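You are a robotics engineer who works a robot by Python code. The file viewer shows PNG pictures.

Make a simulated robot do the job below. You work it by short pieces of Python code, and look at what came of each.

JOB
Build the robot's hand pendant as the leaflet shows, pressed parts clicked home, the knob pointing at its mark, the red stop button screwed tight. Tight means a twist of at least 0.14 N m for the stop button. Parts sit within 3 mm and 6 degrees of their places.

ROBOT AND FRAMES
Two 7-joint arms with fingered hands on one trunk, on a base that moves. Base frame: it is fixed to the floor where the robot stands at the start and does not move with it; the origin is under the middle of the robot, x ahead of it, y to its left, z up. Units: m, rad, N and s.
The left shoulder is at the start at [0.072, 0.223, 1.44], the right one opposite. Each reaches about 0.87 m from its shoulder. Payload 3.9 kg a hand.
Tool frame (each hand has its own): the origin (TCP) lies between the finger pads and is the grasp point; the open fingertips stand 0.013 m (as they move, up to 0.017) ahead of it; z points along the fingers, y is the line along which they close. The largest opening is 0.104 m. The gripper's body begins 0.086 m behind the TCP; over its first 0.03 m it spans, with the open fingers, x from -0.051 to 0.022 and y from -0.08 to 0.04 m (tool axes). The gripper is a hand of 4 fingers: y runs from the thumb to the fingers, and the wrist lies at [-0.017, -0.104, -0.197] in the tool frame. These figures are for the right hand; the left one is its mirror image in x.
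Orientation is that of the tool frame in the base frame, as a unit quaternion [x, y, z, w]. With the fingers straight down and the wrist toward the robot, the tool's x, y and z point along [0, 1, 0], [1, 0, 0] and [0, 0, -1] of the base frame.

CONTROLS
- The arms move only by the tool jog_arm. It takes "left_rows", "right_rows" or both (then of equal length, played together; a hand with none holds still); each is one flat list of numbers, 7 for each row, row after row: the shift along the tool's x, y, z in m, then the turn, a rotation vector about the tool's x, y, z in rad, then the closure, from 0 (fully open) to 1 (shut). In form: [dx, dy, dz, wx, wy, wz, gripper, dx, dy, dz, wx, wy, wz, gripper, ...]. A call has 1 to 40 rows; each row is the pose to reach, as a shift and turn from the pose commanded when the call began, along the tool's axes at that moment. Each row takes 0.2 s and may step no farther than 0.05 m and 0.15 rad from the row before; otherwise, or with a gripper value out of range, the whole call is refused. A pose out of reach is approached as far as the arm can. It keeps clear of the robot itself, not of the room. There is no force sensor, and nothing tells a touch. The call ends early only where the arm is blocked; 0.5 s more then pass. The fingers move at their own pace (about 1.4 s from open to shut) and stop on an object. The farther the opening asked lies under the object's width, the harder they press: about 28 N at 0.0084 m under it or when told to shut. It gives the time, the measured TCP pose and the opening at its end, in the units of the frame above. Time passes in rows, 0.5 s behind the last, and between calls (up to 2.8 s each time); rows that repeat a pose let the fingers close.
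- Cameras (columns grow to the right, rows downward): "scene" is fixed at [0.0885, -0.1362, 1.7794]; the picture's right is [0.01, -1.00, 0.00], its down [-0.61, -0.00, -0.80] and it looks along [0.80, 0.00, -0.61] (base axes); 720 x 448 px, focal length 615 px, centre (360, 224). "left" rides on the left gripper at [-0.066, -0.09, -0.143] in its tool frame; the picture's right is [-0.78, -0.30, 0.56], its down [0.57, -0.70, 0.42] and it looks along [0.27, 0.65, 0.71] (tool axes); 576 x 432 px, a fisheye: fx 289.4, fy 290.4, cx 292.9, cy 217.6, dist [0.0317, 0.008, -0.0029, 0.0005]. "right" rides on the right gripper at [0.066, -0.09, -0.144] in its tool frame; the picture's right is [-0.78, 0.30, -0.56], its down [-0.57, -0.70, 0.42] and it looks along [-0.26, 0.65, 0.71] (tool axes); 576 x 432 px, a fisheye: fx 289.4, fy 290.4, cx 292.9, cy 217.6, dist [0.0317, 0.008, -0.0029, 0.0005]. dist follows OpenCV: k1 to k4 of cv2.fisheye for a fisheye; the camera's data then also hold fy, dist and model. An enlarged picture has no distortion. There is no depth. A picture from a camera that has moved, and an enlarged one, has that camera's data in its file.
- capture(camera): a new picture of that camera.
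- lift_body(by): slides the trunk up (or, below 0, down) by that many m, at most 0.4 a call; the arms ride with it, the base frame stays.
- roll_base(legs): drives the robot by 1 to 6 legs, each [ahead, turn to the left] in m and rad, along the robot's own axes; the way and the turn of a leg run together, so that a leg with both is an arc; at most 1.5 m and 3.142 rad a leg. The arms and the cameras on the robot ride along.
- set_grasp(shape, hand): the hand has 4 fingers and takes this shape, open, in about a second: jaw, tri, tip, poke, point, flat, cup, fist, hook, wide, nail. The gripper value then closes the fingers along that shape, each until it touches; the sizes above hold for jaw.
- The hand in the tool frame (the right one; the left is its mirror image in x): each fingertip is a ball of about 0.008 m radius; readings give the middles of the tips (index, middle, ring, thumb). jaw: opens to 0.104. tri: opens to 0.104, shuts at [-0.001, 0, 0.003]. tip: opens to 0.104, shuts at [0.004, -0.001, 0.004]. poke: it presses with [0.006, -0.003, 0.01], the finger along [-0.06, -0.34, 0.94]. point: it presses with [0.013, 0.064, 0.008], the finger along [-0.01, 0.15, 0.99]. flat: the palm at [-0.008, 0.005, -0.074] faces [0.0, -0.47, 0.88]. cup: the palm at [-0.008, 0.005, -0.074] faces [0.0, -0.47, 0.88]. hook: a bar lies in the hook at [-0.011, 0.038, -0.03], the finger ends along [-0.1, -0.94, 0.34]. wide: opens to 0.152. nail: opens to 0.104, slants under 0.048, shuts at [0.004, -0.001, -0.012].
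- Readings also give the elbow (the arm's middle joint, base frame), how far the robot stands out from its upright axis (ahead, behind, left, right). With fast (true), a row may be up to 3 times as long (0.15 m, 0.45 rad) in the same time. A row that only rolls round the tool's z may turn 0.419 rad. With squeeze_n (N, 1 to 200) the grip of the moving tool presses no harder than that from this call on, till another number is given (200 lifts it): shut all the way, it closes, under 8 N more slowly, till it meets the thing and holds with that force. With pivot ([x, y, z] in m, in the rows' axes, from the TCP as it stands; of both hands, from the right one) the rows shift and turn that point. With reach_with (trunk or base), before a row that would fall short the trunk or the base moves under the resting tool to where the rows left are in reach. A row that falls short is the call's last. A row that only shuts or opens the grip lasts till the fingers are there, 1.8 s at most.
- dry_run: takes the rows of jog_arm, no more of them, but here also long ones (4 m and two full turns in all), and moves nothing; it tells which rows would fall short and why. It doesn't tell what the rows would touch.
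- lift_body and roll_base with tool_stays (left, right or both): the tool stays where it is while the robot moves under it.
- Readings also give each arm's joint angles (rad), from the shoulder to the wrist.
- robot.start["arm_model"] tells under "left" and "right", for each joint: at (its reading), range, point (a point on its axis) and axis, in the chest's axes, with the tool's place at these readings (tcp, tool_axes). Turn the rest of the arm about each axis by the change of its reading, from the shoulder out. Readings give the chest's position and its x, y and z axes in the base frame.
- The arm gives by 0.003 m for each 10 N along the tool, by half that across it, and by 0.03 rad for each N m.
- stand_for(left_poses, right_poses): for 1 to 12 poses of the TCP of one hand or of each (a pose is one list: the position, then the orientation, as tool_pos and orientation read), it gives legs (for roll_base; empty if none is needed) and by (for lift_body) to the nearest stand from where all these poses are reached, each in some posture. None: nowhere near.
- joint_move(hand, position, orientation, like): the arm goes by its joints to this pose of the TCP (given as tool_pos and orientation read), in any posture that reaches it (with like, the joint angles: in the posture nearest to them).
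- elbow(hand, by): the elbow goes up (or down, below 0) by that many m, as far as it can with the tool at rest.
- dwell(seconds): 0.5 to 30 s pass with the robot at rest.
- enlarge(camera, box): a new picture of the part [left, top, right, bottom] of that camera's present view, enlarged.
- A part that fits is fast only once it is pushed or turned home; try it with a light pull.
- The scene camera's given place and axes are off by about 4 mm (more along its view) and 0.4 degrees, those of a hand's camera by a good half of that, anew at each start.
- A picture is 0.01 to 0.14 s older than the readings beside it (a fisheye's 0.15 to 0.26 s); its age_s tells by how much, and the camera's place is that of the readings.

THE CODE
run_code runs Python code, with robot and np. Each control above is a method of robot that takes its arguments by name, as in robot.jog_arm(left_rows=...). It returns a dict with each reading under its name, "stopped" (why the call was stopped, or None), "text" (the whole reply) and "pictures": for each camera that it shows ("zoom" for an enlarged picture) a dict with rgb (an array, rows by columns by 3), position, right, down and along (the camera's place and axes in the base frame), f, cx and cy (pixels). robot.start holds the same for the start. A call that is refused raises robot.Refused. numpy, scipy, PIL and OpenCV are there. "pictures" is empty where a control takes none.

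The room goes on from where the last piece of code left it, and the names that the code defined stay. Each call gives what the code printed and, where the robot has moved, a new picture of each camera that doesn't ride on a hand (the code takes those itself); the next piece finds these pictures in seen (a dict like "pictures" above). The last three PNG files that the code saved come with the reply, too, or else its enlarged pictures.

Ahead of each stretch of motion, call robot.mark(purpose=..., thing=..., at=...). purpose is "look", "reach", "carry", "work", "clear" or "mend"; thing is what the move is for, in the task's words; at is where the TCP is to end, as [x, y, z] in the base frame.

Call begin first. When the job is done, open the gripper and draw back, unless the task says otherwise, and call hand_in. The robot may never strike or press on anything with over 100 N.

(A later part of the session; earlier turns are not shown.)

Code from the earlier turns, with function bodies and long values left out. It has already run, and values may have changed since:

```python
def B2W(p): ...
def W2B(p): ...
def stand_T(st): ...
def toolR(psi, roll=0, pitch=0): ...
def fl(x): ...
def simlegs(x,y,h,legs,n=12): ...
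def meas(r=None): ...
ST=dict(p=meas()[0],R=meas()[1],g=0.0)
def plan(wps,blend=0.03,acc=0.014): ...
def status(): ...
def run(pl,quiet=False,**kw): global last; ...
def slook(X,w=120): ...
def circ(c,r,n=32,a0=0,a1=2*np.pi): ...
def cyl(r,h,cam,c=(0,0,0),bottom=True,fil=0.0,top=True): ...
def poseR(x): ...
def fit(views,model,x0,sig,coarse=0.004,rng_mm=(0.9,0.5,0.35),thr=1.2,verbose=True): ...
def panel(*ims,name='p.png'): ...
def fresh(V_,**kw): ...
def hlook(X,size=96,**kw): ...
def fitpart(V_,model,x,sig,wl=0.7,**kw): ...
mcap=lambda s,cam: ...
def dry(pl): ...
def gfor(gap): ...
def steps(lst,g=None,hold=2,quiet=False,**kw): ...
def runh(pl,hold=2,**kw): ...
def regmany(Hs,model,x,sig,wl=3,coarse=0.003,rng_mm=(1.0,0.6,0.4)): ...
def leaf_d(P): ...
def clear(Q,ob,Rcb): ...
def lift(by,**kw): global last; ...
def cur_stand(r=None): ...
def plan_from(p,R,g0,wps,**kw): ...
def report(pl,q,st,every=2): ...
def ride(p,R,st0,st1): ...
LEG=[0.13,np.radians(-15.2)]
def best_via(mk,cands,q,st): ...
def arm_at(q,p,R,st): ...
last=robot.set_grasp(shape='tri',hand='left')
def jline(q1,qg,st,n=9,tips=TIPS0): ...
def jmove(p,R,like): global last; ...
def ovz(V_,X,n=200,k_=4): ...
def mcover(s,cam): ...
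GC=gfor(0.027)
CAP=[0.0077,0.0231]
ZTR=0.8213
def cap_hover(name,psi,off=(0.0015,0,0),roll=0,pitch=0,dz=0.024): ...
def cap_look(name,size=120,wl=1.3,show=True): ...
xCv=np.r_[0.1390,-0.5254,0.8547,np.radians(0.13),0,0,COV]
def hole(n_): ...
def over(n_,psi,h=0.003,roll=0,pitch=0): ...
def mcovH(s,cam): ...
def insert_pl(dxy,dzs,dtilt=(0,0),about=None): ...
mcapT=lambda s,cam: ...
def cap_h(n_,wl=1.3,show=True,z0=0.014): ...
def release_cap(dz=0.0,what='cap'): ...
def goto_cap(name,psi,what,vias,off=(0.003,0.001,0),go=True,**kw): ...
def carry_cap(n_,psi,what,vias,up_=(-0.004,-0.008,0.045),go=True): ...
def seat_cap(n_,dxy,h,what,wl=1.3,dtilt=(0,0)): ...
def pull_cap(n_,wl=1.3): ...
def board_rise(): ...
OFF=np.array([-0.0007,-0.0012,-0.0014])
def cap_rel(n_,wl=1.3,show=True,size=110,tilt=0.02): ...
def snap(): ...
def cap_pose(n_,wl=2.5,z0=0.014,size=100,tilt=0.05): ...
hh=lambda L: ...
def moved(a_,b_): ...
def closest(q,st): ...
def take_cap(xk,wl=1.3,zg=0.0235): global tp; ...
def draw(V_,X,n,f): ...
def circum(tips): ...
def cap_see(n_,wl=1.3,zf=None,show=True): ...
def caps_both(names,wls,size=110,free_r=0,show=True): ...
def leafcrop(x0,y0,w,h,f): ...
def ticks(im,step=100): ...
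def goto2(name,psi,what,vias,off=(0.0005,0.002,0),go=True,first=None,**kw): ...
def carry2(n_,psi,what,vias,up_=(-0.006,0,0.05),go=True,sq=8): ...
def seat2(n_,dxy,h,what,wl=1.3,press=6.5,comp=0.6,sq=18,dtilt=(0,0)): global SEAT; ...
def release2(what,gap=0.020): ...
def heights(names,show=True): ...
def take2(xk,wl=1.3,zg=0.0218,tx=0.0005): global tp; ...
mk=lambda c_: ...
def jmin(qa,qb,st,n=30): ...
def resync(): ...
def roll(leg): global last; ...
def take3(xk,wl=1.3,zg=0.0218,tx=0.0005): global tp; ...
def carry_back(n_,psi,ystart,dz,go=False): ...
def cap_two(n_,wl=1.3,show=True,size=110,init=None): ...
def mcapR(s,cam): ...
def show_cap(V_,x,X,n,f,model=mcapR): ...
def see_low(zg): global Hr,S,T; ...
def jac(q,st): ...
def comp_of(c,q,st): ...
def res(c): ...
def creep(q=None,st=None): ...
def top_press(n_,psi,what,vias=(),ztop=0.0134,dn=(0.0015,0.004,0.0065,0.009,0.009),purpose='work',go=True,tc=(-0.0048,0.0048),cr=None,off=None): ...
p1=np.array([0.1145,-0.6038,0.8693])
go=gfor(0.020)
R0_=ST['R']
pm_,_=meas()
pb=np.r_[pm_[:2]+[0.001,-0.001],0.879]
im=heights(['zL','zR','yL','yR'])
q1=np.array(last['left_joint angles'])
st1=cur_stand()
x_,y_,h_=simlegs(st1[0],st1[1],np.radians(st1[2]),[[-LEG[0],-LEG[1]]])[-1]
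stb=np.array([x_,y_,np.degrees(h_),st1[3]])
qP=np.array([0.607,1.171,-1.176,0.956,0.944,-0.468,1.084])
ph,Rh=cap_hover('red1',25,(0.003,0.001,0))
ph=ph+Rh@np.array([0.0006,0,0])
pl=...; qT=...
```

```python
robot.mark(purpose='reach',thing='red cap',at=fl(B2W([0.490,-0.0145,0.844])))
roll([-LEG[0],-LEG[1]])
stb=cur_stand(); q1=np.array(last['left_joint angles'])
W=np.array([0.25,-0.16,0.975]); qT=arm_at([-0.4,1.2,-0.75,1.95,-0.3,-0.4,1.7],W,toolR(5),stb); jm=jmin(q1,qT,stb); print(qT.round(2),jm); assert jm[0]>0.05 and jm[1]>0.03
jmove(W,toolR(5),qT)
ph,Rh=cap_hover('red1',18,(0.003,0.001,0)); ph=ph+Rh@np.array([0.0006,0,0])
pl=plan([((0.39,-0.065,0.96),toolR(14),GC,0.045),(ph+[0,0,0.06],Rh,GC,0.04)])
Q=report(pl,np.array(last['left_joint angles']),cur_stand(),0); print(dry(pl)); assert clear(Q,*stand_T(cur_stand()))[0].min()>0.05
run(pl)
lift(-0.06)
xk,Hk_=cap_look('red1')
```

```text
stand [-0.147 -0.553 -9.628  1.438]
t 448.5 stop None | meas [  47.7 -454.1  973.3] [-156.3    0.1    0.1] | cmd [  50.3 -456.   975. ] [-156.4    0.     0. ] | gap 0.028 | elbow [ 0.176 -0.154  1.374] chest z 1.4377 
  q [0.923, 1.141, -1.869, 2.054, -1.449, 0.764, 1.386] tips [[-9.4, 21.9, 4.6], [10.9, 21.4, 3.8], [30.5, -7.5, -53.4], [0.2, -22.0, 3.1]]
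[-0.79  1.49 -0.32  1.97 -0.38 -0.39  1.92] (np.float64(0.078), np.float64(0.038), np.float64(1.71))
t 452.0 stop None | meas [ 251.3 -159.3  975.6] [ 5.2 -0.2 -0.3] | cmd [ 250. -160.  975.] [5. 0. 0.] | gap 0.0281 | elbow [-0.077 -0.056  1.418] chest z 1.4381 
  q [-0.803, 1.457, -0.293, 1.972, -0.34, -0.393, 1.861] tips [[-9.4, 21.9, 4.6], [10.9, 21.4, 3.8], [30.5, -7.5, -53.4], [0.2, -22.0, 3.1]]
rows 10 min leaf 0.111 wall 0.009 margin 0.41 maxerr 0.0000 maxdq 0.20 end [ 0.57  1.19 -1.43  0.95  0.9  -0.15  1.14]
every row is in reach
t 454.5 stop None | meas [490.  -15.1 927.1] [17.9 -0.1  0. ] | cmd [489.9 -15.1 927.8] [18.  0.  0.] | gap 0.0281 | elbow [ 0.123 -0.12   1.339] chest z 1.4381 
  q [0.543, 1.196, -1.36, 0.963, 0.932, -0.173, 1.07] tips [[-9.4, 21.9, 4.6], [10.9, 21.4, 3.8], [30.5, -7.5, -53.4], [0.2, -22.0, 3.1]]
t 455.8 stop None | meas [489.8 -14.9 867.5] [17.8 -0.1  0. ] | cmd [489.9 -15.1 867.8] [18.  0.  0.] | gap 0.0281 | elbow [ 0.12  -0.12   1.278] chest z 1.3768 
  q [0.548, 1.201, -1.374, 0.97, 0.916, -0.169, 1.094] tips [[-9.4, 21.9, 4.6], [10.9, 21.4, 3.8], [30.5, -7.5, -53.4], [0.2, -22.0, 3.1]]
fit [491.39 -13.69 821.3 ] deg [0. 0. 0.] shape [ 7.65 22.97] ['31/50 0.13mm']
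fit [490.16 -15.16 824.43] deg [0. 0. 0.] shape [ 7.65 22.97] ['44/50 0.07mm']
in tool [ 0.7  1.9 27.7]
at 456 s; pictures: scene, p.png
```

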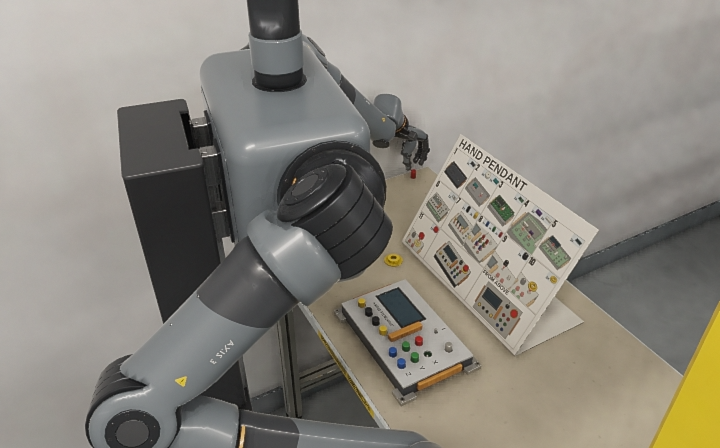

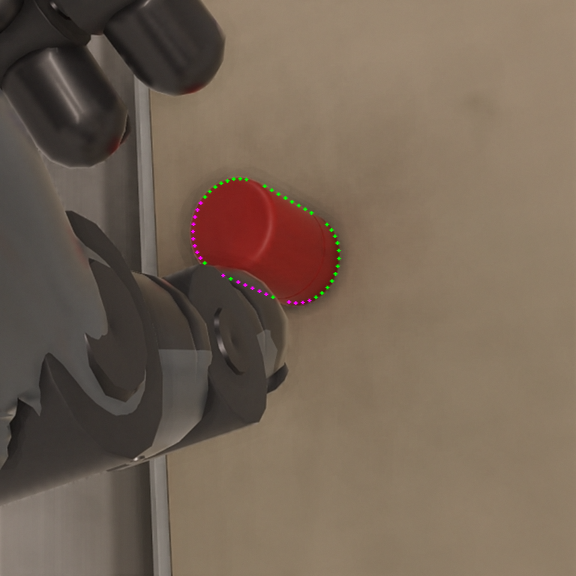

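```python
x0=xk.copy(); x0[6:]=(0.00776,0.02315)
xf=fitpart(fresh(Hk_),mcap,x0,[.005,.005,.004],wl=1.3,coarse=0.003,rng_mm=(1.2,0.6,0.4))
x0[2]=0.5*(xf[2]+ZTR); xk=fitpart(fresh(Hk_),mcap,x0,[.005,.005,0],wl=1.3,coarse=0.003,rng_mm=(1.2,0.6,0.4))
ok,H2=take3(xk,zg=0.0213)
if ok:
    tp=np.array([0.0012,0.0,0.0232])
    robot.mark(purpose='carry',thing='red cap',at=fl(B2W(hole('xR')+[0,0,0.0125])))
    lift(0.06)
    pt,Rt=over('xR',-50,0.005)
    mk=lambda c_:plan([((0.40,-0.075,0.92),toolR(12),1,0.045),(c_[:3],toolR(c_[3]),1,0.045),(pt+[0.003,0.008,0.03],Rt,1,0.04),(pt,Rt,1,0.012)],blend=0.06)
    pl=best_via(mk,[(0.24,-0.22,0.93,-5),(0.22,-0.25,0.93,-15),(0.22,-0.2,0.93,-10),(0.2,-0.3,0.925,-20)],np.array(last['left_joint angles']),cur_stand())
    print(min(leaf_d(p_+R_@tp)-0.008 for p_,R_,_ in pl),dry(pl))
```

```text
fit [490.9  -14.09 822.3 ] deg [0. 0. 0.] shape [ 7.76 23.15] ['44/50 0.07mm']
fit [491.1  -13.82 821.8 ] deg [0. 0. 0.] shape [ 7.76 23.15] ['43/50 0.07mm']
t 458.3 stop None | meas [491.4 -15.3 845.6] [17.8 -0.2 -0.1] | cmd [491.3 -14.5 843.3] [18.  0.  0.] | gap 0.0086 | elbow [ 0.132 -0.139  1.257] chest z 1.3768 
  q [0.585, 1.103, -1.454, 0.831, 1.033, -0.117, 1.016] tips [[-8.5, 11.1, 4.0], [11.7, 11.7, 4.3], [30.5, -7.5, -53.4], [-0.6, -14.9, 3.7]]
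circum [1.9 0.1] r 15.2 zg 23.8
fit [491.56 -14.82 821.8 ] deg [ 0.   -0.52 -0.95] shape [ 7.76 23.15] ['33/50 0.05mm']
foot in tool [ 0.5  0.3 23.8]
t 459.6 stop None | meas [490.6 -14.7 902.1] [17.8 -0.2 -0.1] | cmd [491.3 -14.5 903.3] [18.  0.  0.] | gap 0.007 | elbow [ 0.13  -0.138  1.318] chest z 1.4339 
  q [0.581, 1.11, -1.447, 0.84, 1.028, -0.12, 1.018] tips [[-8.5, 11.1, 4.0], [11.7, 11.7, 4.3], [30.4, -5.4, -62.3], [0.6, -12.6, 3.6]]
(0.24, -0.22, 0.93, -5) rows 22 leaf 0.065 wall 0.015 maxdq 0.23 sum 9.56 margin 0.41 err 0.0000 [ 0.03  0.65 -1.33  1.86 -0.34 -0.76  0.91]
(0.22, -0.25, 0.93, -15) rows 22 leaf 0.060 wall 0.015 maxdq 0.23 sum 9.52 margin 0.40 err 0.0000 [ 0.03  0.64 -1.32  1.86 -0.34 -0.76  0.9 ]
(0.22, -0.2, 0.93, -10) rows 23 leaf 0.084 wall 0.015 maxdq 0.23 sum 10.06 margin 0.40 err 0.0000 [ 0.02  0.64 -1.31  1.86 -0.34 -0.76  0.89]
(0.2, -0.3, 0.925, -20) rows 22 leaf 0.047 wall 0.015 maxdq 0.23 sum 9.32 margin 0.40 err 0.0000 [ 0.02  0.64 -1.32  1.86 -0.34 -0.76  0.9 ]
0.06357450969130501 every row is in reach
at 460 s; pictures: scene, 1287_zoom.png
```

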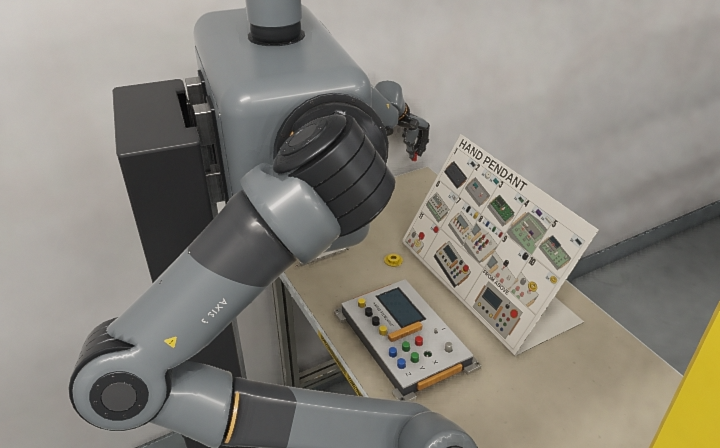

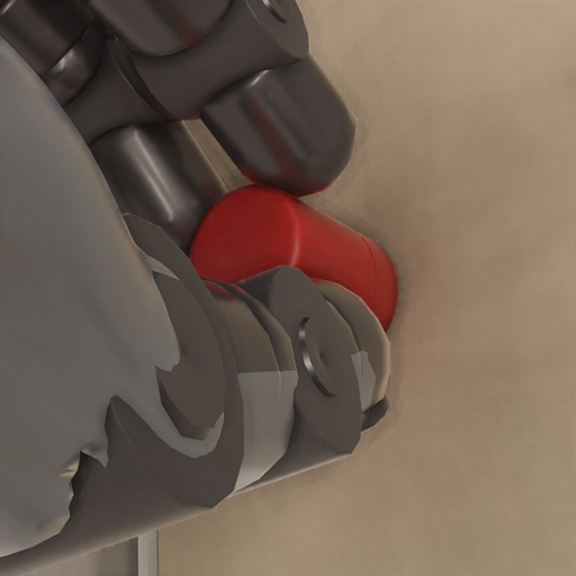

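```python
tp=np.array([0.0012,0.0,0.0245]); pt,Rt=over('xR',-50,0.0045)
pl=mk((0.22,-0.25,0.93,-15)); runh(pl,squeeze_n=8)
ft,tl=cap_two('xR')
```

```text
t 464.6 stop None | meas [ 139.9 -608.2  882.4] [-49.6  -0.2  -0.2] | cmd [ 140.  -606.5  882.3] [-50.   0.   0.] | gap 0.0073 | elbow [-0.01  -0.203  1.185] chest z 1.4376 
  q [-0.003, 0.628, -1.293, 1.855, -0.342, -0.756, 0.876] tips [[-7.9, 10.3, 3.6], [11.3, 10.8, 3.5], [29.7, -4.8, -63.2], [0.6, -12.6, 3.6]]
fit [ 136.77 -528.11  853.75] deg [-0.17  0.17 -0.06] shape [159.8  249.7   23.9   54.8   60.11 112.15   8.55   8.     3.99] ['33/340 0.08mm', '69/340 0.08mm']
fit [ 138.07 -524.91  854.7 ] deg [-0.13  0.    0.  ] shape [159.8  249.7   23.9   54.8   60.11 112.15   8.55   8.     3.99] ['163/340 0.16mm']
    [ 0.04 -0.54  4.99] [-3.5 -1.1] [21, 19]
    [ 0.94 -0.54  3.2 ] [-0.8  0.6] [22, 31]
    [ 0.87 -0.52  3.11] [-0.4  2. ] [24, 30]
    [ 0.95 -0.55  3.19] [-0.8  0.6] [23, 29]
tips prior [ 1.02 -0.62  4.38] tool [2.  0.9] r 13.6 | foot [ 0.87 -0.52  3.11] tilt [-0.4  2. ]
at 465 s; pictures: scene, p.png
```

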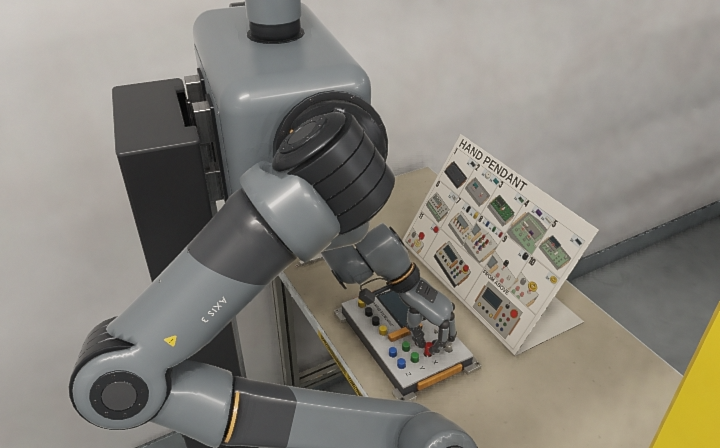

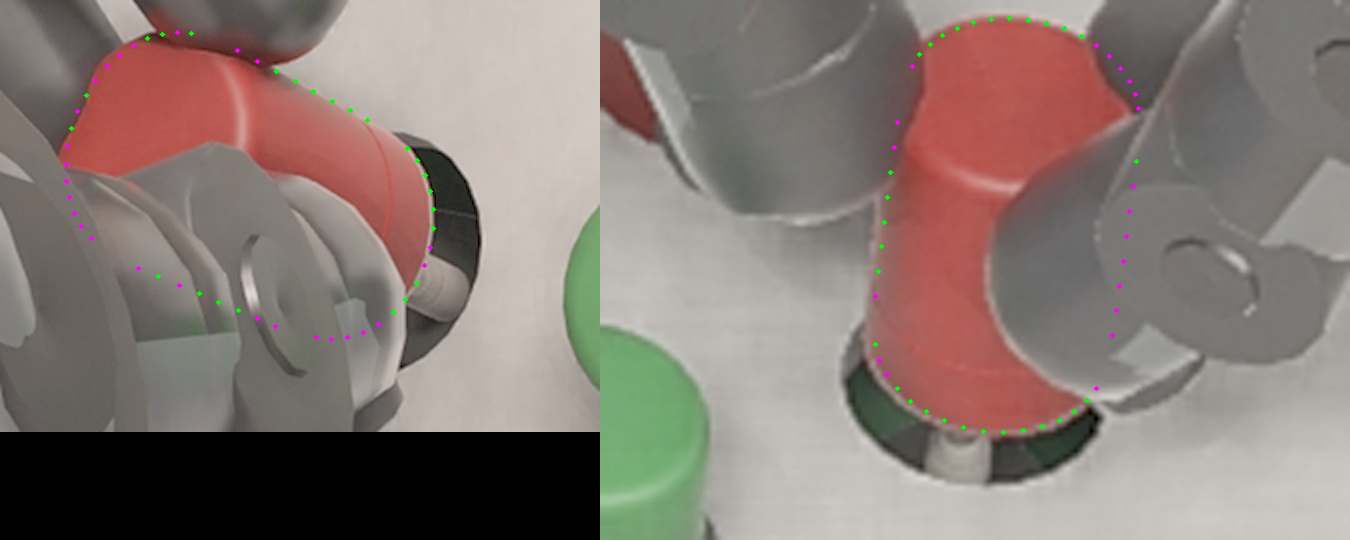

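```python
def seat3(n_,dxy,h,what,wl=1.3,press=6.0,cr=0.6,dtilt=(0,0)):
    global SEAT
    z1=-(h+10.0); d=(meas()[0]-W2B(last['left_elbow']))[:2]; d/=np.linalg.norm(d)
    robot.mark(purpose='work',thing=what,at=fl(B2W(ST['p']+[0,0,z1/1000])))
    pl=insert_pl(dxy,[-0.3*h-0.2,-h-0.8,-h-3.0,-h-5.2,-h-7.5,z1+0.7],dtilt); z0,c0=meas()[0][2],ST['p'][2]
    run(pl,quiet=True); lag=((meas()[0][2]-z0)-(ST['p'][2]-c0))*1000; print('lag %.1f'%lag)
    pb,Rb,_=pl[-1]; pb=pb-[0,0,0.0007]; SEAT=(pb.copy(),Rb,d)
    if lag>2.5: print('not on the stem?'); return cap_pose(n_,wl)
    run([(pb-np.r_[d*cr*e,e]/1000,Rb,1.0) for e in(0.3*press,0.65*press,press,press)],squeeze_n=17); print('deflection %.1f mm'%((meas()[0][2]-ST['p'][2])*1000),'off seat',((meas()[0]-pb)*1000).round(1))
    return cap_pose(n_,wl)
tp=np.array([0.001,0.0005,0.0256])
panel(*seat3('xR',(-1.2,0.6),3.1,'red cap',press=6.5,dtilt=(0.5,-1.7)))
```

```text
lag 5.4
not on the stem?
fit [ 137.61 -527.3   854.37] deg [-0.29  0.19 -0.11] shape [159.8  249.7   23.9   54.8   60.11 112.15   8.55   8.     3.99] ['17/340 0.09mm', '48/340 0.09mm']
fit [ 138.04 -524.94  854.7 ] deg [-0.15  0.    0.  ] shape [159.8  249.7   23.9   54.8   60.11 112.15   8.55   8.     3.99] ['150/340 0.16mm']
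xR top rel. hole [ 0.28  0.07 13.62] tilt [-1.   0.6] [9, 17]
at 466 s; pictures: scene, p.png
```

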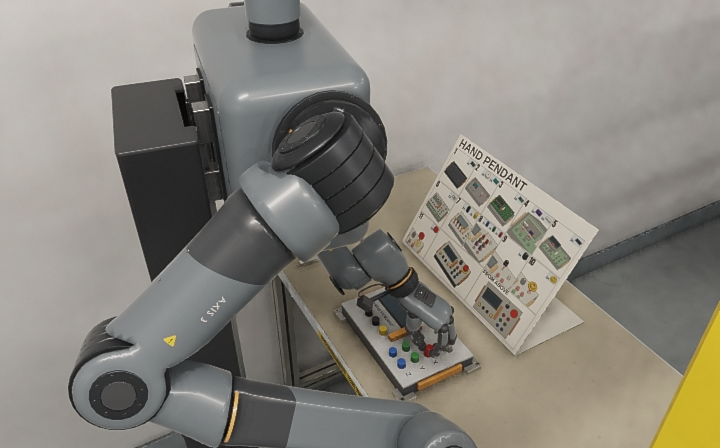

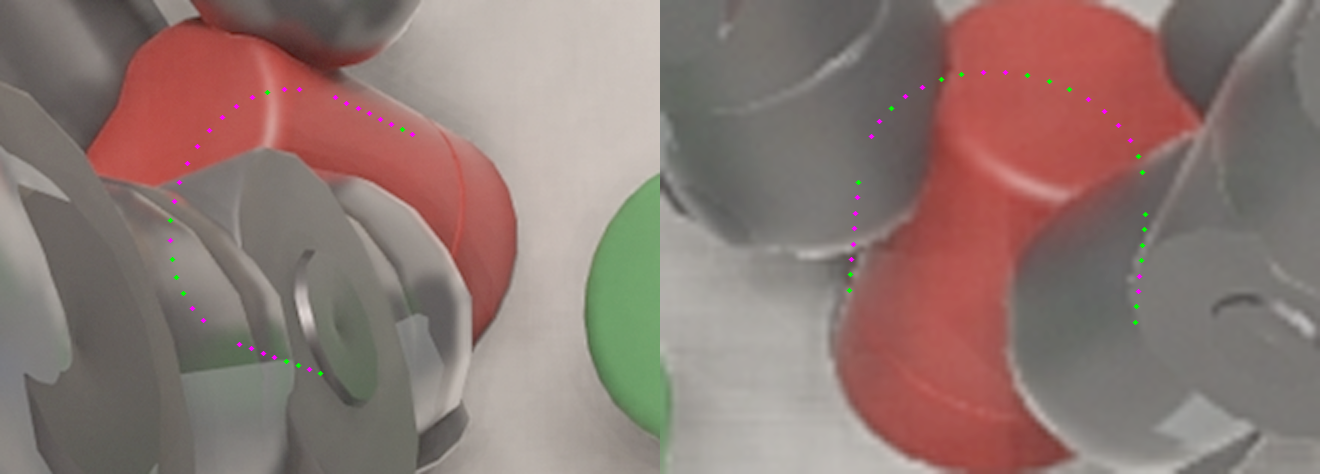

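```python
status()
xt=hole('xR'); p,R=meas()
Hs=[hlook(xt+[0,0.0,0.010],110),hlook(p+R@np.array([-0.04,-0.01,0.02]),150)]
Hr,T=regmany(Hs,mcover,xCv,(.003,.003,.001,.004,.002,.002),wl=2.5,coarse=0.004,rng_mm=(1.0,0.6,0.4,0.3))
S=regmany([slook(xt)],mcover,xCv,(.001,.001,0,.002,0,0),wl=2.5,coarse=0.001)[0][0]
tips=np.array(last['left_fingertips']); TB=np.array([T(np.r_[p+R@t_,0,0,0])[:3] for t_ in tips]); print('tips rel hole',((TB-xt)*1000).round(1),((circum(TB)[0]-xt[:2])*1000).round(1))
def mcapT(s,cam):
    az=np.arctan2(cam[1],cam[0]); r=s[0]
    return cyl(r,s[1]-0.005,cam,c=(0,0,0.005),fil=0.001,bottom=False)+[circ([0,0,0.005],r,14,az-1.0,az+1.2)]+[circ([0,0,s[1]-0.0003],r-0.0004,10,az-0.8,az+0.9)]
best=None
for tx_ in(-4,2,8):
  for ty_ in(6,12,18):
    for z in(-0.001,-0.003):
        Q=[fresh(Hr[0],wl=1.3),fresh(S,wl=1.3)]; x=fit(Q,mcapT,np.r_[xt+[-0.002,0,z],0,np.radians(tx_),np.radians(ty_),CAP],[.003,.003,.003,0,.1,.1,0,0],coarse=0.002,rng_mm=(1.5,1.0,0.6,0.4),verbose=False)
        n=[int(q['ov'][-1][1].sum()) for q in Q]
        if best is None or sum(n)>best[0]: best=(sum(n),x,Q); print(((x[:3]-xt)*1000).round(2),np.degrees(x[4:6]).round(1),n)
_,x,Q=best
panel(ovz(Q[0],xt+[0,0,0.010],320,3),ovz(Q[1],xt+[0,0,0.010],150,6))
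```

```text
t 466.1 stop None | meas [ 140.2 -608.1  875.4] [-49.7   1.8  -0.8] | cmd [ 138.  -606.1  869.9] [-50.    1.6  -0.7] | gap 0.0081 | elbow [-0.013 -0.206  1.182] chest z 1.4378 
  q [-0.01, 0.606, -1.302, 1.813, -0.41, -0.749, 0.906] tips [[-7.4, 10.0, 3.1], [10.5, 12.9, 3.5], [29.7, -4.8, -63.2], [1.4, -11.2, 2.0]]
fit [ 137.43 -526.92  854.77] deg [-0.29  0.02  0.01] shape [159.8  249.7   23.9   54.8   60.11 112.15   8.55   8.     3.99] ['18/340 0.11mm', '55/340 0.10mm']
fit [ 138.04 -524.94  854.7 ] deg [-0.15  0.    0.  ] shape [159.8  249.7   23.9   54.8   60.11 112.15   8.55   8.     3.99] ['150/340 0.16mm']
tips rel hole [[  0.5 -13.9  17.5]
 [ 16.   -4.5  17.7]
 [ 16.8  20.8  84.7]
 [ -6.6   7.9  18.5]] [ 3.2 -1. ]
[ 0.15 -1.17 -2.38] [1.5 4.5] [21, 36]
[ 0.04 -0.87 -2.52] [2.2 5.1] [26, 36]
at 466 s; pictures: p.png
```

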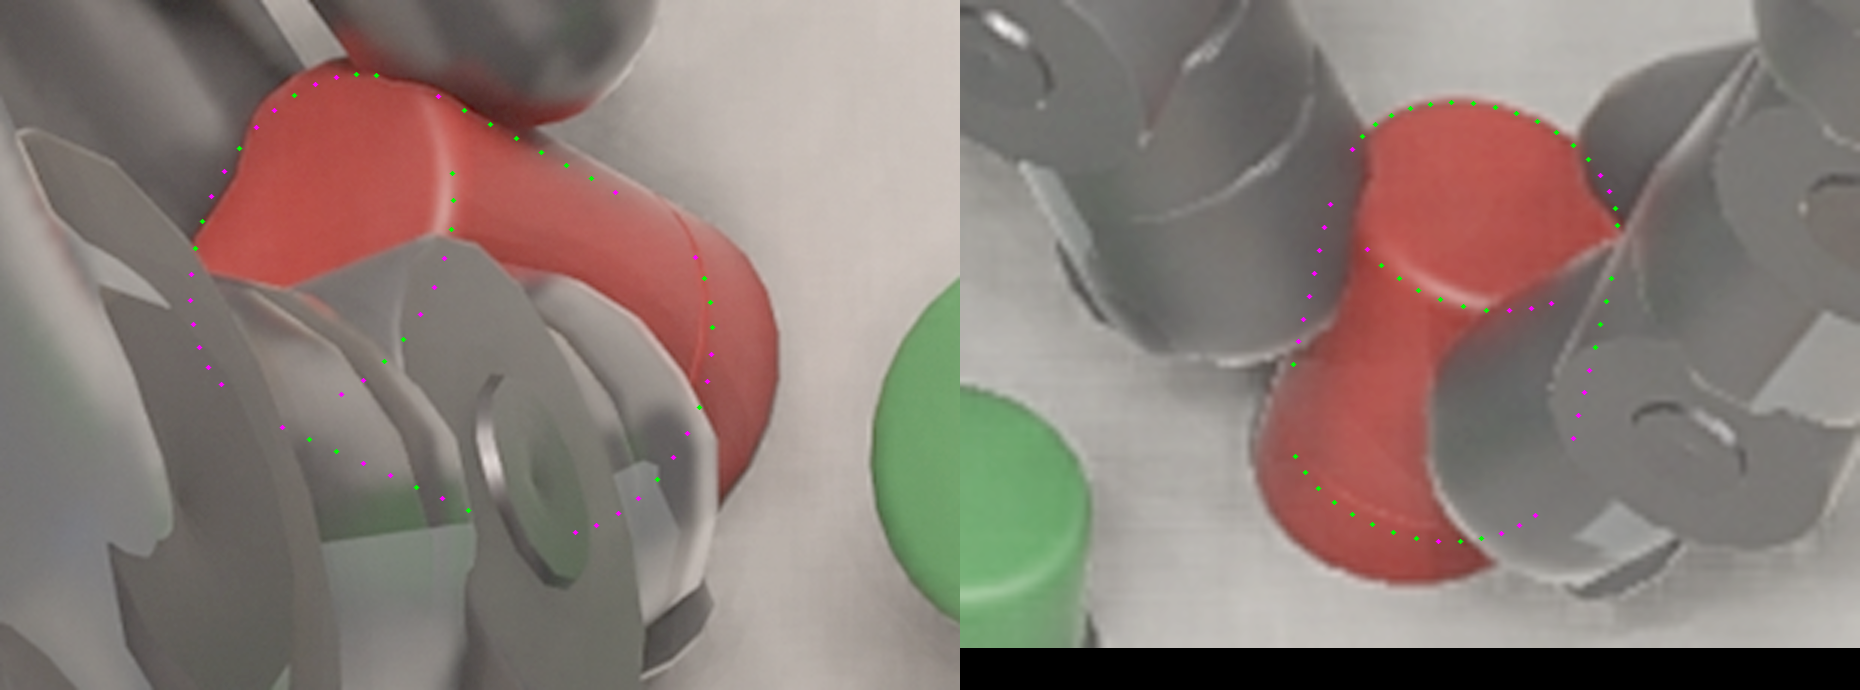

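```python
R0_=ST['R']; robot.mark(purpose='mend',thing='red cap',at=fl(B2W([0.1377,-0.606,0.875])))
run([(np.array(p_)/1000,R0_,1) for p_ in((138,-606.1,872.8),(137.4,-606.0,874.8),(136.2,-605.7,875.0),(136.2,-605.7,875.0),(137.5,-606.0,875.2),(137.5,-606.0,875.2),(137.5,-606.0,875.2))])
def cap_free(n_,zs=(-0.001,-0.003),show=True,wl=1.3):
    global Hr,S,T,xt
    xt=hole(n_); p,R=meas()
    Hs=[hlook(xt+[0,0.0,0.010],110),hlook(p+R@np.array([-0.04,-0.01,0.02]),150)]
    Hr,T=regmany(Hs,mcover,xCv,(.003,.003,.001,.004,.002,.002),wl=2.5,coarse=0.004,rng_mm=(1.0,0.6,0.4,0.3))
    S=regmany([slook(xt)],mcover,xCv,(.001,.001,0,.002,0,0),wl=2.5,coarse=0.001)[0][0]
    tips=np.array(last['left_fingertips']); TB=np.array([T(np.r_[p+R@t_,0,0,0])[:3] for t_ in tips]); print('balls z',((TB-xt)[[0,1,3],2]*1000).round(1),'centre',((circum(TB)[0]-xt[:2])*1000).round(1))
    out=[]
    for tx_ in(-3,3):
      for ty_ in(-2,3,8):
        for z in zs:
            Q=[fresh(Hr[0],wl=wl),fresh(S,wl=wl)]; x=fit(Q,mcapT,np.r_[xt+[-0.0005,0,z],0,np.radians(tx_),np.radians(ty_),CAP[0]+0.00015,CAP[1]],[.003,.003,.003,0,.1,.1,0,0],coarse=0.002,rng_mm=(1.5,1.0,0.6,0.4),verbose=False)
            out.append((sum(int(q['ov'][-1][1].sum()) for q in Q),x,Q))
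    out.sort(key=lambda t:-t[0])
    for n,x,Q in out[:4]: print(n,'foot',((x[:3]-xt)*1000).round(2),'tilt',np.degrees(x[4:6]).round(1),'top',((x[:3]+poseR(x)[:,2]*CAP[1]-xt)*1000).round(2))
    n,x,Q=out[0]
    if show: panel(ovz(Q[0],xt+[0,0,0.010],320,3),ovz(Q[1],xt+[0,0,0.010],150,6))
    return x
x=cap_free('xR')
```

```text
t 467.6 stop None | meas [ 138.4 -608.1  876.3] [-49.9   1.7  -0.7] | cmd [ 137.5 -606.   875.2] [-50.    1.6  -0.7] | gap 0.0081 | elbow [-0.009 -0.205  1.183] chest z 1.4378 
  q [-0.012, 0.609, -1.302, 1.822, -0.407, -0.756, 0.901] tips [[-7.4, 10.0, 3.1], [10.2, 12.9, 4.4], [29.7, -4.8, -63.2], [-0.6, -12.0, 2.7]]
fit [ 137.7  -527.67  853.29] deg [-0.32  0.25  0.08] shape [159.8  249.7   23.9   54.8   60.11 112.15   8.55   8.     3.99] ['24/340 0.09mm', '66/340 0.08mm']
fit [ 138.01 -524.93  854.7 ] deg [-0.15  0.    0.  ] shape [159.8  249.7   23.9   54.8   60.11 112.15   8.55   8.     3.99] ['153/340 0.17mm']
balls z [20.2 19.5 20.4] centre [0.6 0.4]
53 foot [-0.85 -0.27 -2.01] tilt [1.4 4.6] top [ 0.99 -0.82 21.01]
53 foot [-0.48  0.04 -2.85] tilt [3.2 7.4] top [ 2.5  -1.22 20.02]
52 foot [ 0.21 -1.54 -2.27] tilt [-1.2  4.3] top [ 1.96 -1.07 20.76]
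52 foot [ 0.18 -1.5  -2.26] tilt [-1.   4.4] top [ 1.96 -1.08 20.77]
at 468 s; pictures: scene, p.png
```

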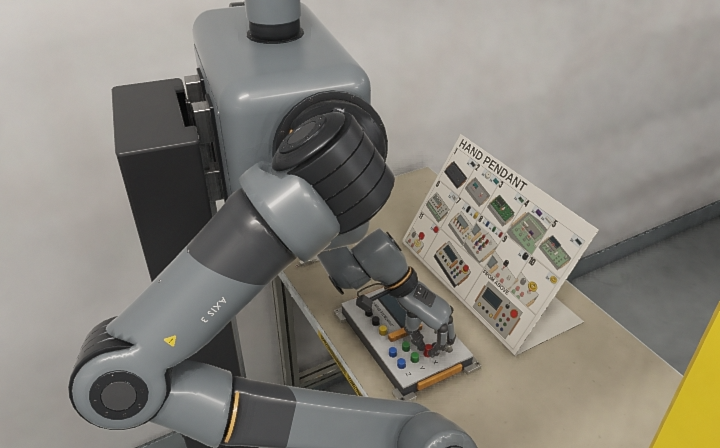

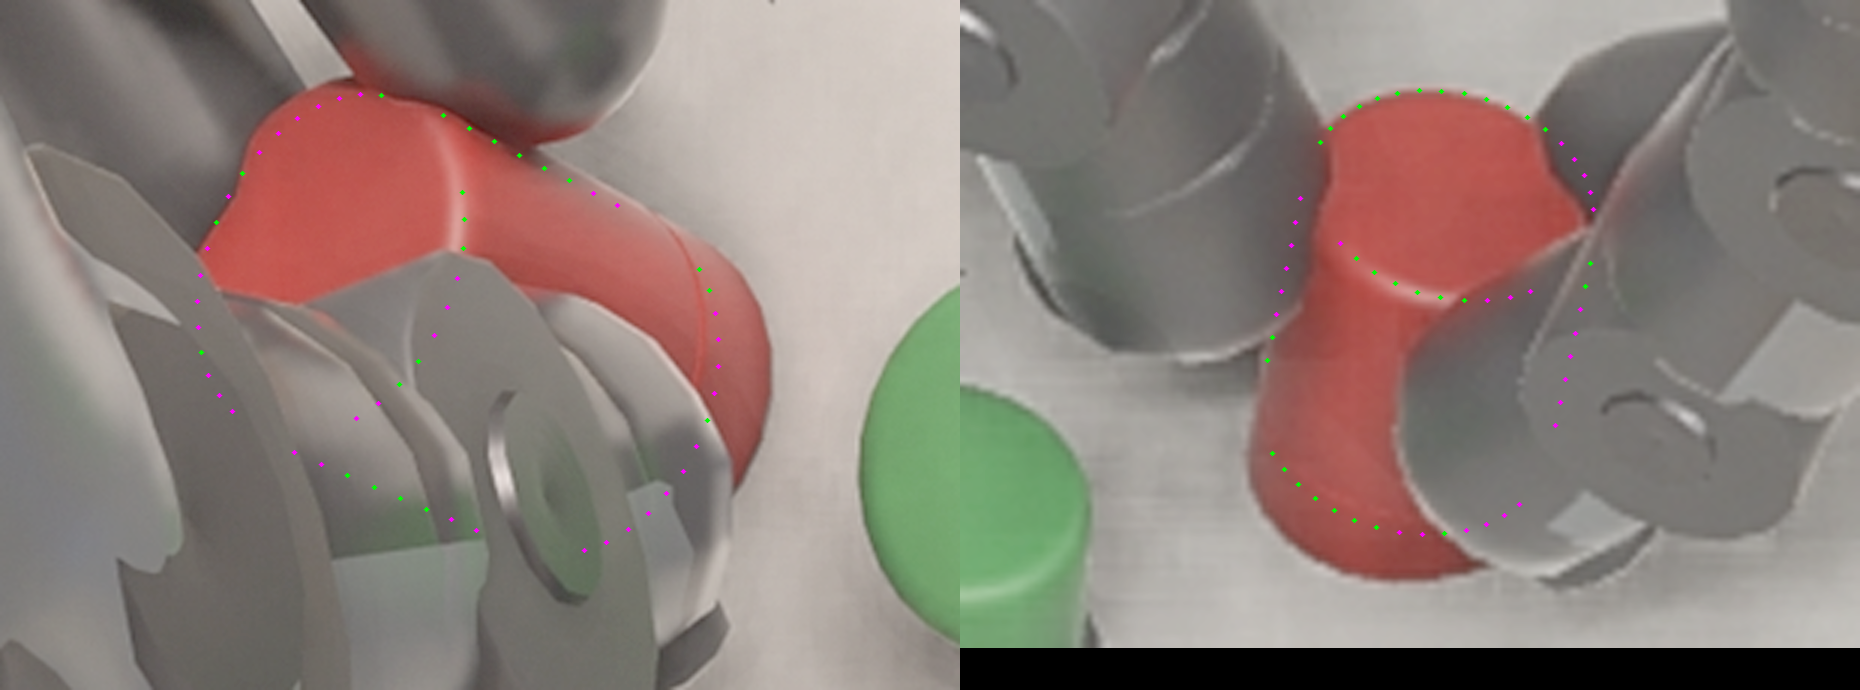

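```python
tp=np.array([0.0003,0.0,0.0256])
pm_,Rm=meas(); ST_keep=ST['p'].copy()
pl=insert_pl((0.5,0.4),[0.8],(0,-2.5),about=ST['R'].T@(np.array([-0.0025,0,-0.0255])))+insert_pl((1.1,0.9),[1.2,1.2,1.2],(-0.5,-5.0),about=ST['R'].T@(np.array([-0.0025,0,-0.0255])))
run(pl)
def mcapT(s,cam):
    az=np.arctan2(cam[1],cam[0]); r=s[0]
    return cyl(r,s[1]-0.006,cam,c=(0,0,0.006),fil=0.001,bottom=False)+[circ([0,0,0.006],r,14,az-1.0,az+1.2)]+[circ([0,0,s[1]-0.0002],r-0.0006,10,az-0.8,az+0.9)]
x=cap_free('xR',zs=(-0.0005,-0.002))
```

```text
t 468.6 stop None | meas [ 135.8 -607.2  877.1] [-49.9   5.1  -4.3] | cmd [ 136.4 -604.9  876.5] [-50.2   5.1  -4.3] | gap 0.0081 | elbow [-0.035 -0.204  1.18 ] chest z 1.4378 
  q [-0.077, 0.599, -1.281, 1.792, -0.592, -0.714, 0.962] tips [[-7.4, 10.0, 3.1], [10.2, 12.9, 4.4], [29.7, -4.8, -63.2], [-0.6, -12.0, 2.7]]
fit [ 136.35 -527.4   853.69] deg [-0.17 -0.    0.01] shape [159.8  249.7   23.9   54.8   60.11 112.15   8.55   8.     3.99] ['25/340 0.09mm', '52/340 0.09mm']
fit [ 138.   -524.91  854.7 ] deg [-0.15  0.    0.  ] shape [159.8  249.7   23.9   54.8   60.11 112.15   8.55   8.     3.99] ['154/340 0.18mm']
balls z [20.4 20.9 19.8] centre [-0.5  0.9]
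54 foot [-0.75 -0.4  -1.21] tilt [-1.8  0.8] top [-0.44  0.33 21.87]
54 foot [-0.72 -0.39 -1.26] tilt [-1.7  0.8] top [-0.41  0.31 21.83]
52 foot [-0.43 -0.55 -1.  ] tilt [-2.5 -1.9] top [-1.2   0.47 22.07]
51 foot [-0.83 -0.38 -1.15] tilt [-1.8  0.8] top [-0.51  0.34 21.94]
at 469 s; pictures: scene, p.png
```

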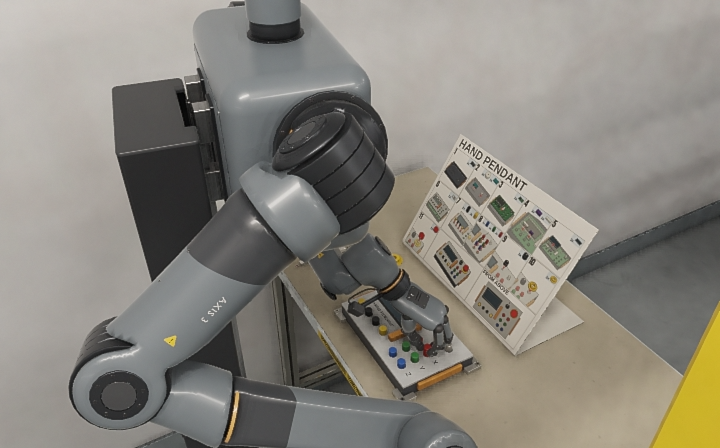

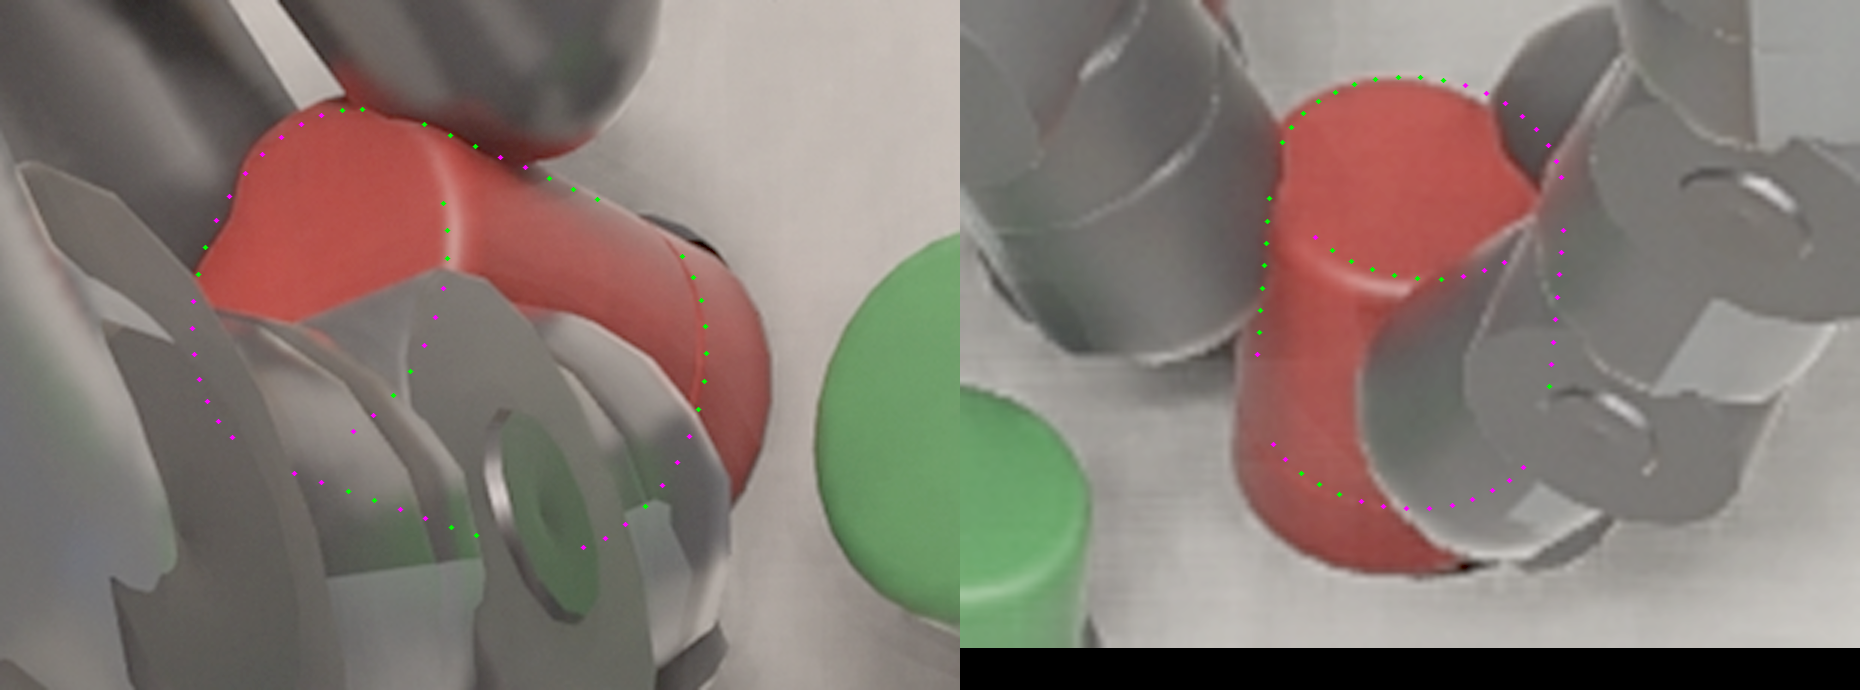

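```python
steps([[1.7,-0.1,0]],hold=2)
x=cap_free('xR',zs=(-0.0005,-0.002),show=False)
xg=np.r_[xt+[-0.0002,0,-0.0012],0,0,0,CAP[0]+0.0001,CAP[1]]
panel(ticks(show_cap(Hr[0],xg,xt+[0,0,0.010],320,3,mcapT)),ticks(show_cap(S,xg,xt+[0,0,0.010],150,6,mcapT)))
```

```text
t 469.3 stop None | meas [ 137.4 -605.7  876.9] [-49.9   5.1  -4.3] | cmd [ 138.1 -605.   876.5] [-50.2   5.1  -4.3] | gap 0.0081 | elbow [-0.029 -0.205  1.183] chest z 1.4377 
  q [-0.075, 0.6, -1.281, 1.794, -0.585, -0.714, 0.96] tips [[-7.4, 10.0, 3.1], [10.2, 12.9, 4.4], [29.7, -4.8, -63.2], [-0.6, -12.0, 2.7]]
fit [ 138.82 -527.14  853.57] deg [-0.18  0.18 -0.12] shape [159.8  249.7   23.9   54.8   60.11 112.15   8.55   8.     3.99] ['25/340 0.10mm', '67/340 0.07mm']
fit [ 138.05 -524.91  854.7 ] deg [-0.16  0.    0.  ] shape [159.8  249.7   23.9   54.8   60.11 112.15   8.55   8.     3.99] ['160/340 0.18mm']
balls z [20.6 21.1 19.9] centre [-1.3  2.2]
61 foot [-0.88 -0.17 -1.43] tilt [-2.9  1.8] top [-0.15  1.   21.63]
58 foot [-0.93 -0.06 -1.43] tilt [-2.6  1.9] top [-0.16  0.99 21.64]
58 foot [-0.88 -0.12 -1.45] tilt [-2.8  1.9] top [-0.13  1.   21.61]
58 foot [-0.94 -0.05 -1.44] tilt [-2.6  2. ] top [-0.15  0.99 21.62]
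at 469 s; pictures: scene, p.png
```

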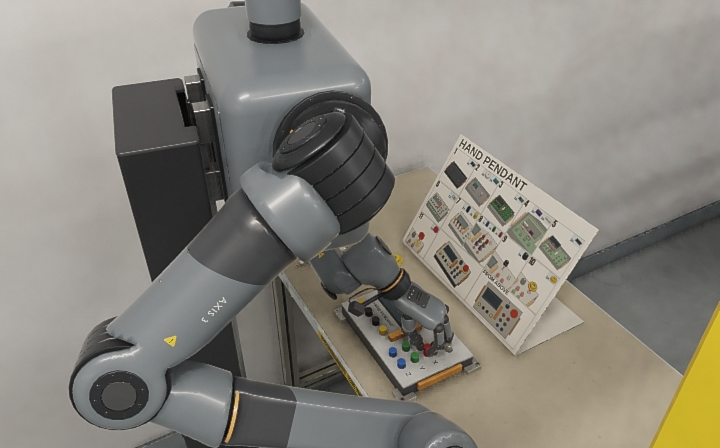

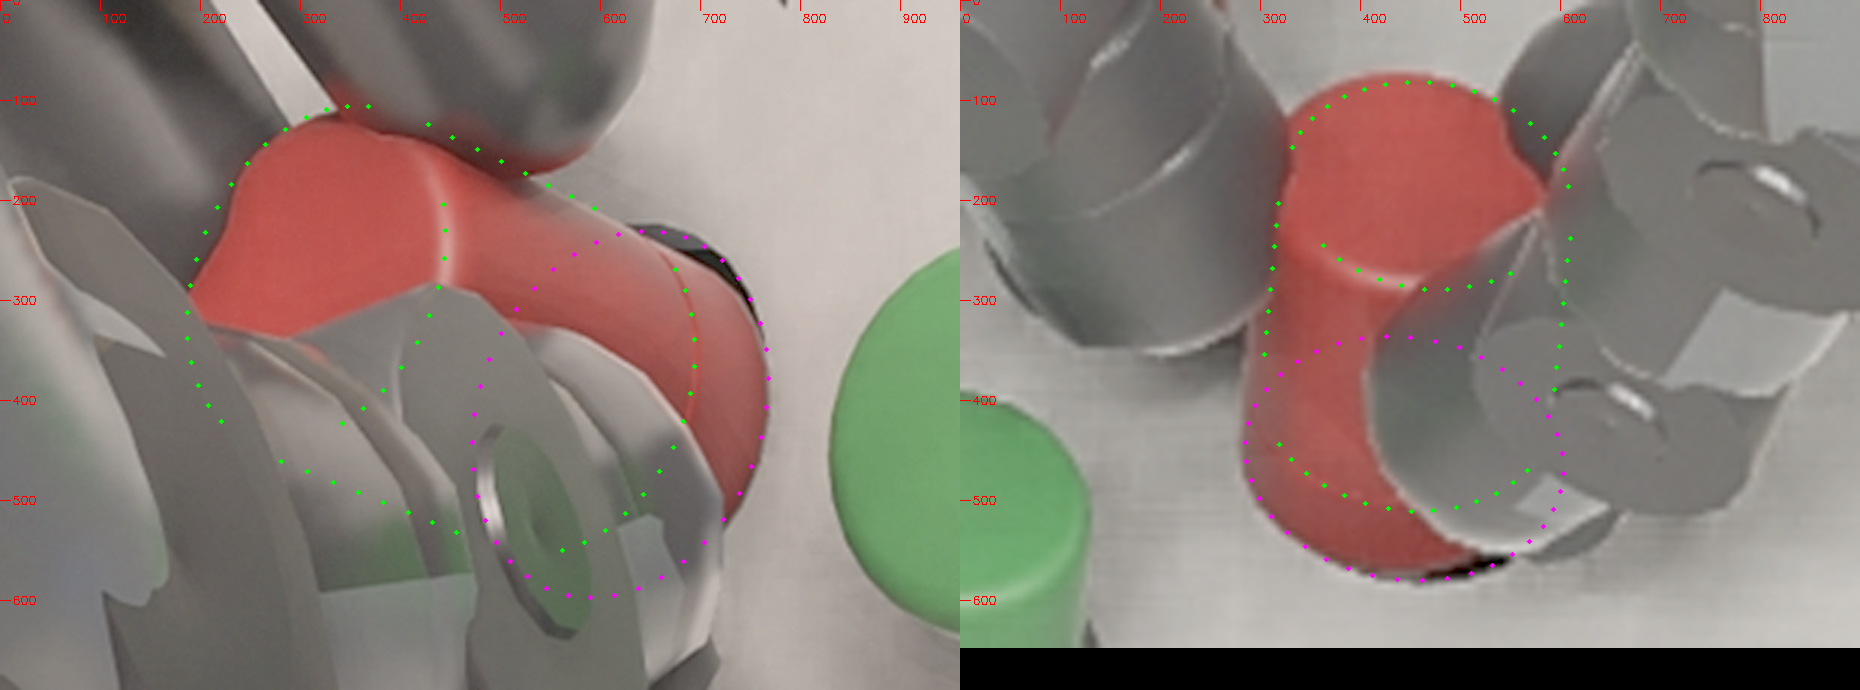

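```python
robot.mark(purpose='work',thing='red cap',at=fl(B2W(ST['p']-[0,0,0.009])))
z0,c0=meas()[0][2],ST['p'][2]
steps([[0.9,-0.5,-0.2],[0.9,-0.5,-1.4],[0.8,-0.5,-3.0],[0.7,-0.4,-5.0],[0.6,-0.3,-7.2]],hold=2)
print('lag %.1f'%(((meas()[0][2]-z0)-(ST['p'][2]-c0))*1000))
x=cap_free('xR',zs=(-0.005,-0.008),show=False)
xg=np.r_[xt+[-0.0004,0,-0.0086],0,0,0,CAP[0]+0.0001,CAP[1]]
panel(ticks(show_cap(Hr[0],xg,xt+[0,0,0.010],320,3,mcapT)),ticks(show_cap(S,xg,xt+[0,0,0.010],150,6,mcapT)))
```

```text
t 470.8 stop None | meas [ 138.5 -606.4  868.7] [-49.9   5.1  -4.3] | cmd [ 138.7 -605.3  869.3] [-50.2   5.1  -4.3] | gap 0.0081 | elbow [-0.032 -0.209  1.179] chest z 1.4377 
  q [-0.077, 0.585, -1.276, 1.756, -0.6, -0.693, 0.972] tips [[-7.4, 10.0, 3.1], [10.2, 12.9, 4.4], [29.7, -4.8, -63.2], [-0.6, -12.0, 2.7]]
lag -1.0
fit [ 137.72 -526.53  853.74] deg [-0.12  0.14 -0.14] shape [159.8  249.7   23.9   54.8   60.11 112.15   8.55   8.     3.99] ['23/340 0.11mm', '64/340 0.08mm']
fit [ 138.03 -524.92  854.7 ] deg [-0.14  0.    0.  ] shape [159.8  249.7   23.9   54.8   60.11 112.15   8.55   8.     3.99] ['153/340 0.17mm']
balls z [12.2 12.6 11.5] centre [0.8 0.8]
51 foot [-3.43 -2.02 -7.4 ] tilt [-3.2  3.9] top [-1.86 -0.74 15.61]
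50 foot [ 1.93  0.78 -9.2 ] tilt [ 2.4 -2.4] top [ 0.98 -0.19 13.86]
47 foot [-2.55 -2.52 -8.04] tilt [-5.7  2.4] top [-1.58 -0.23 14.93]
43 foot [-0.47 -0.89 -9.6 ] tilt [-3.1  4.5] top [ 1.34  0.34 13.4 ]
at 471 s; pictures: scene, p.png
```

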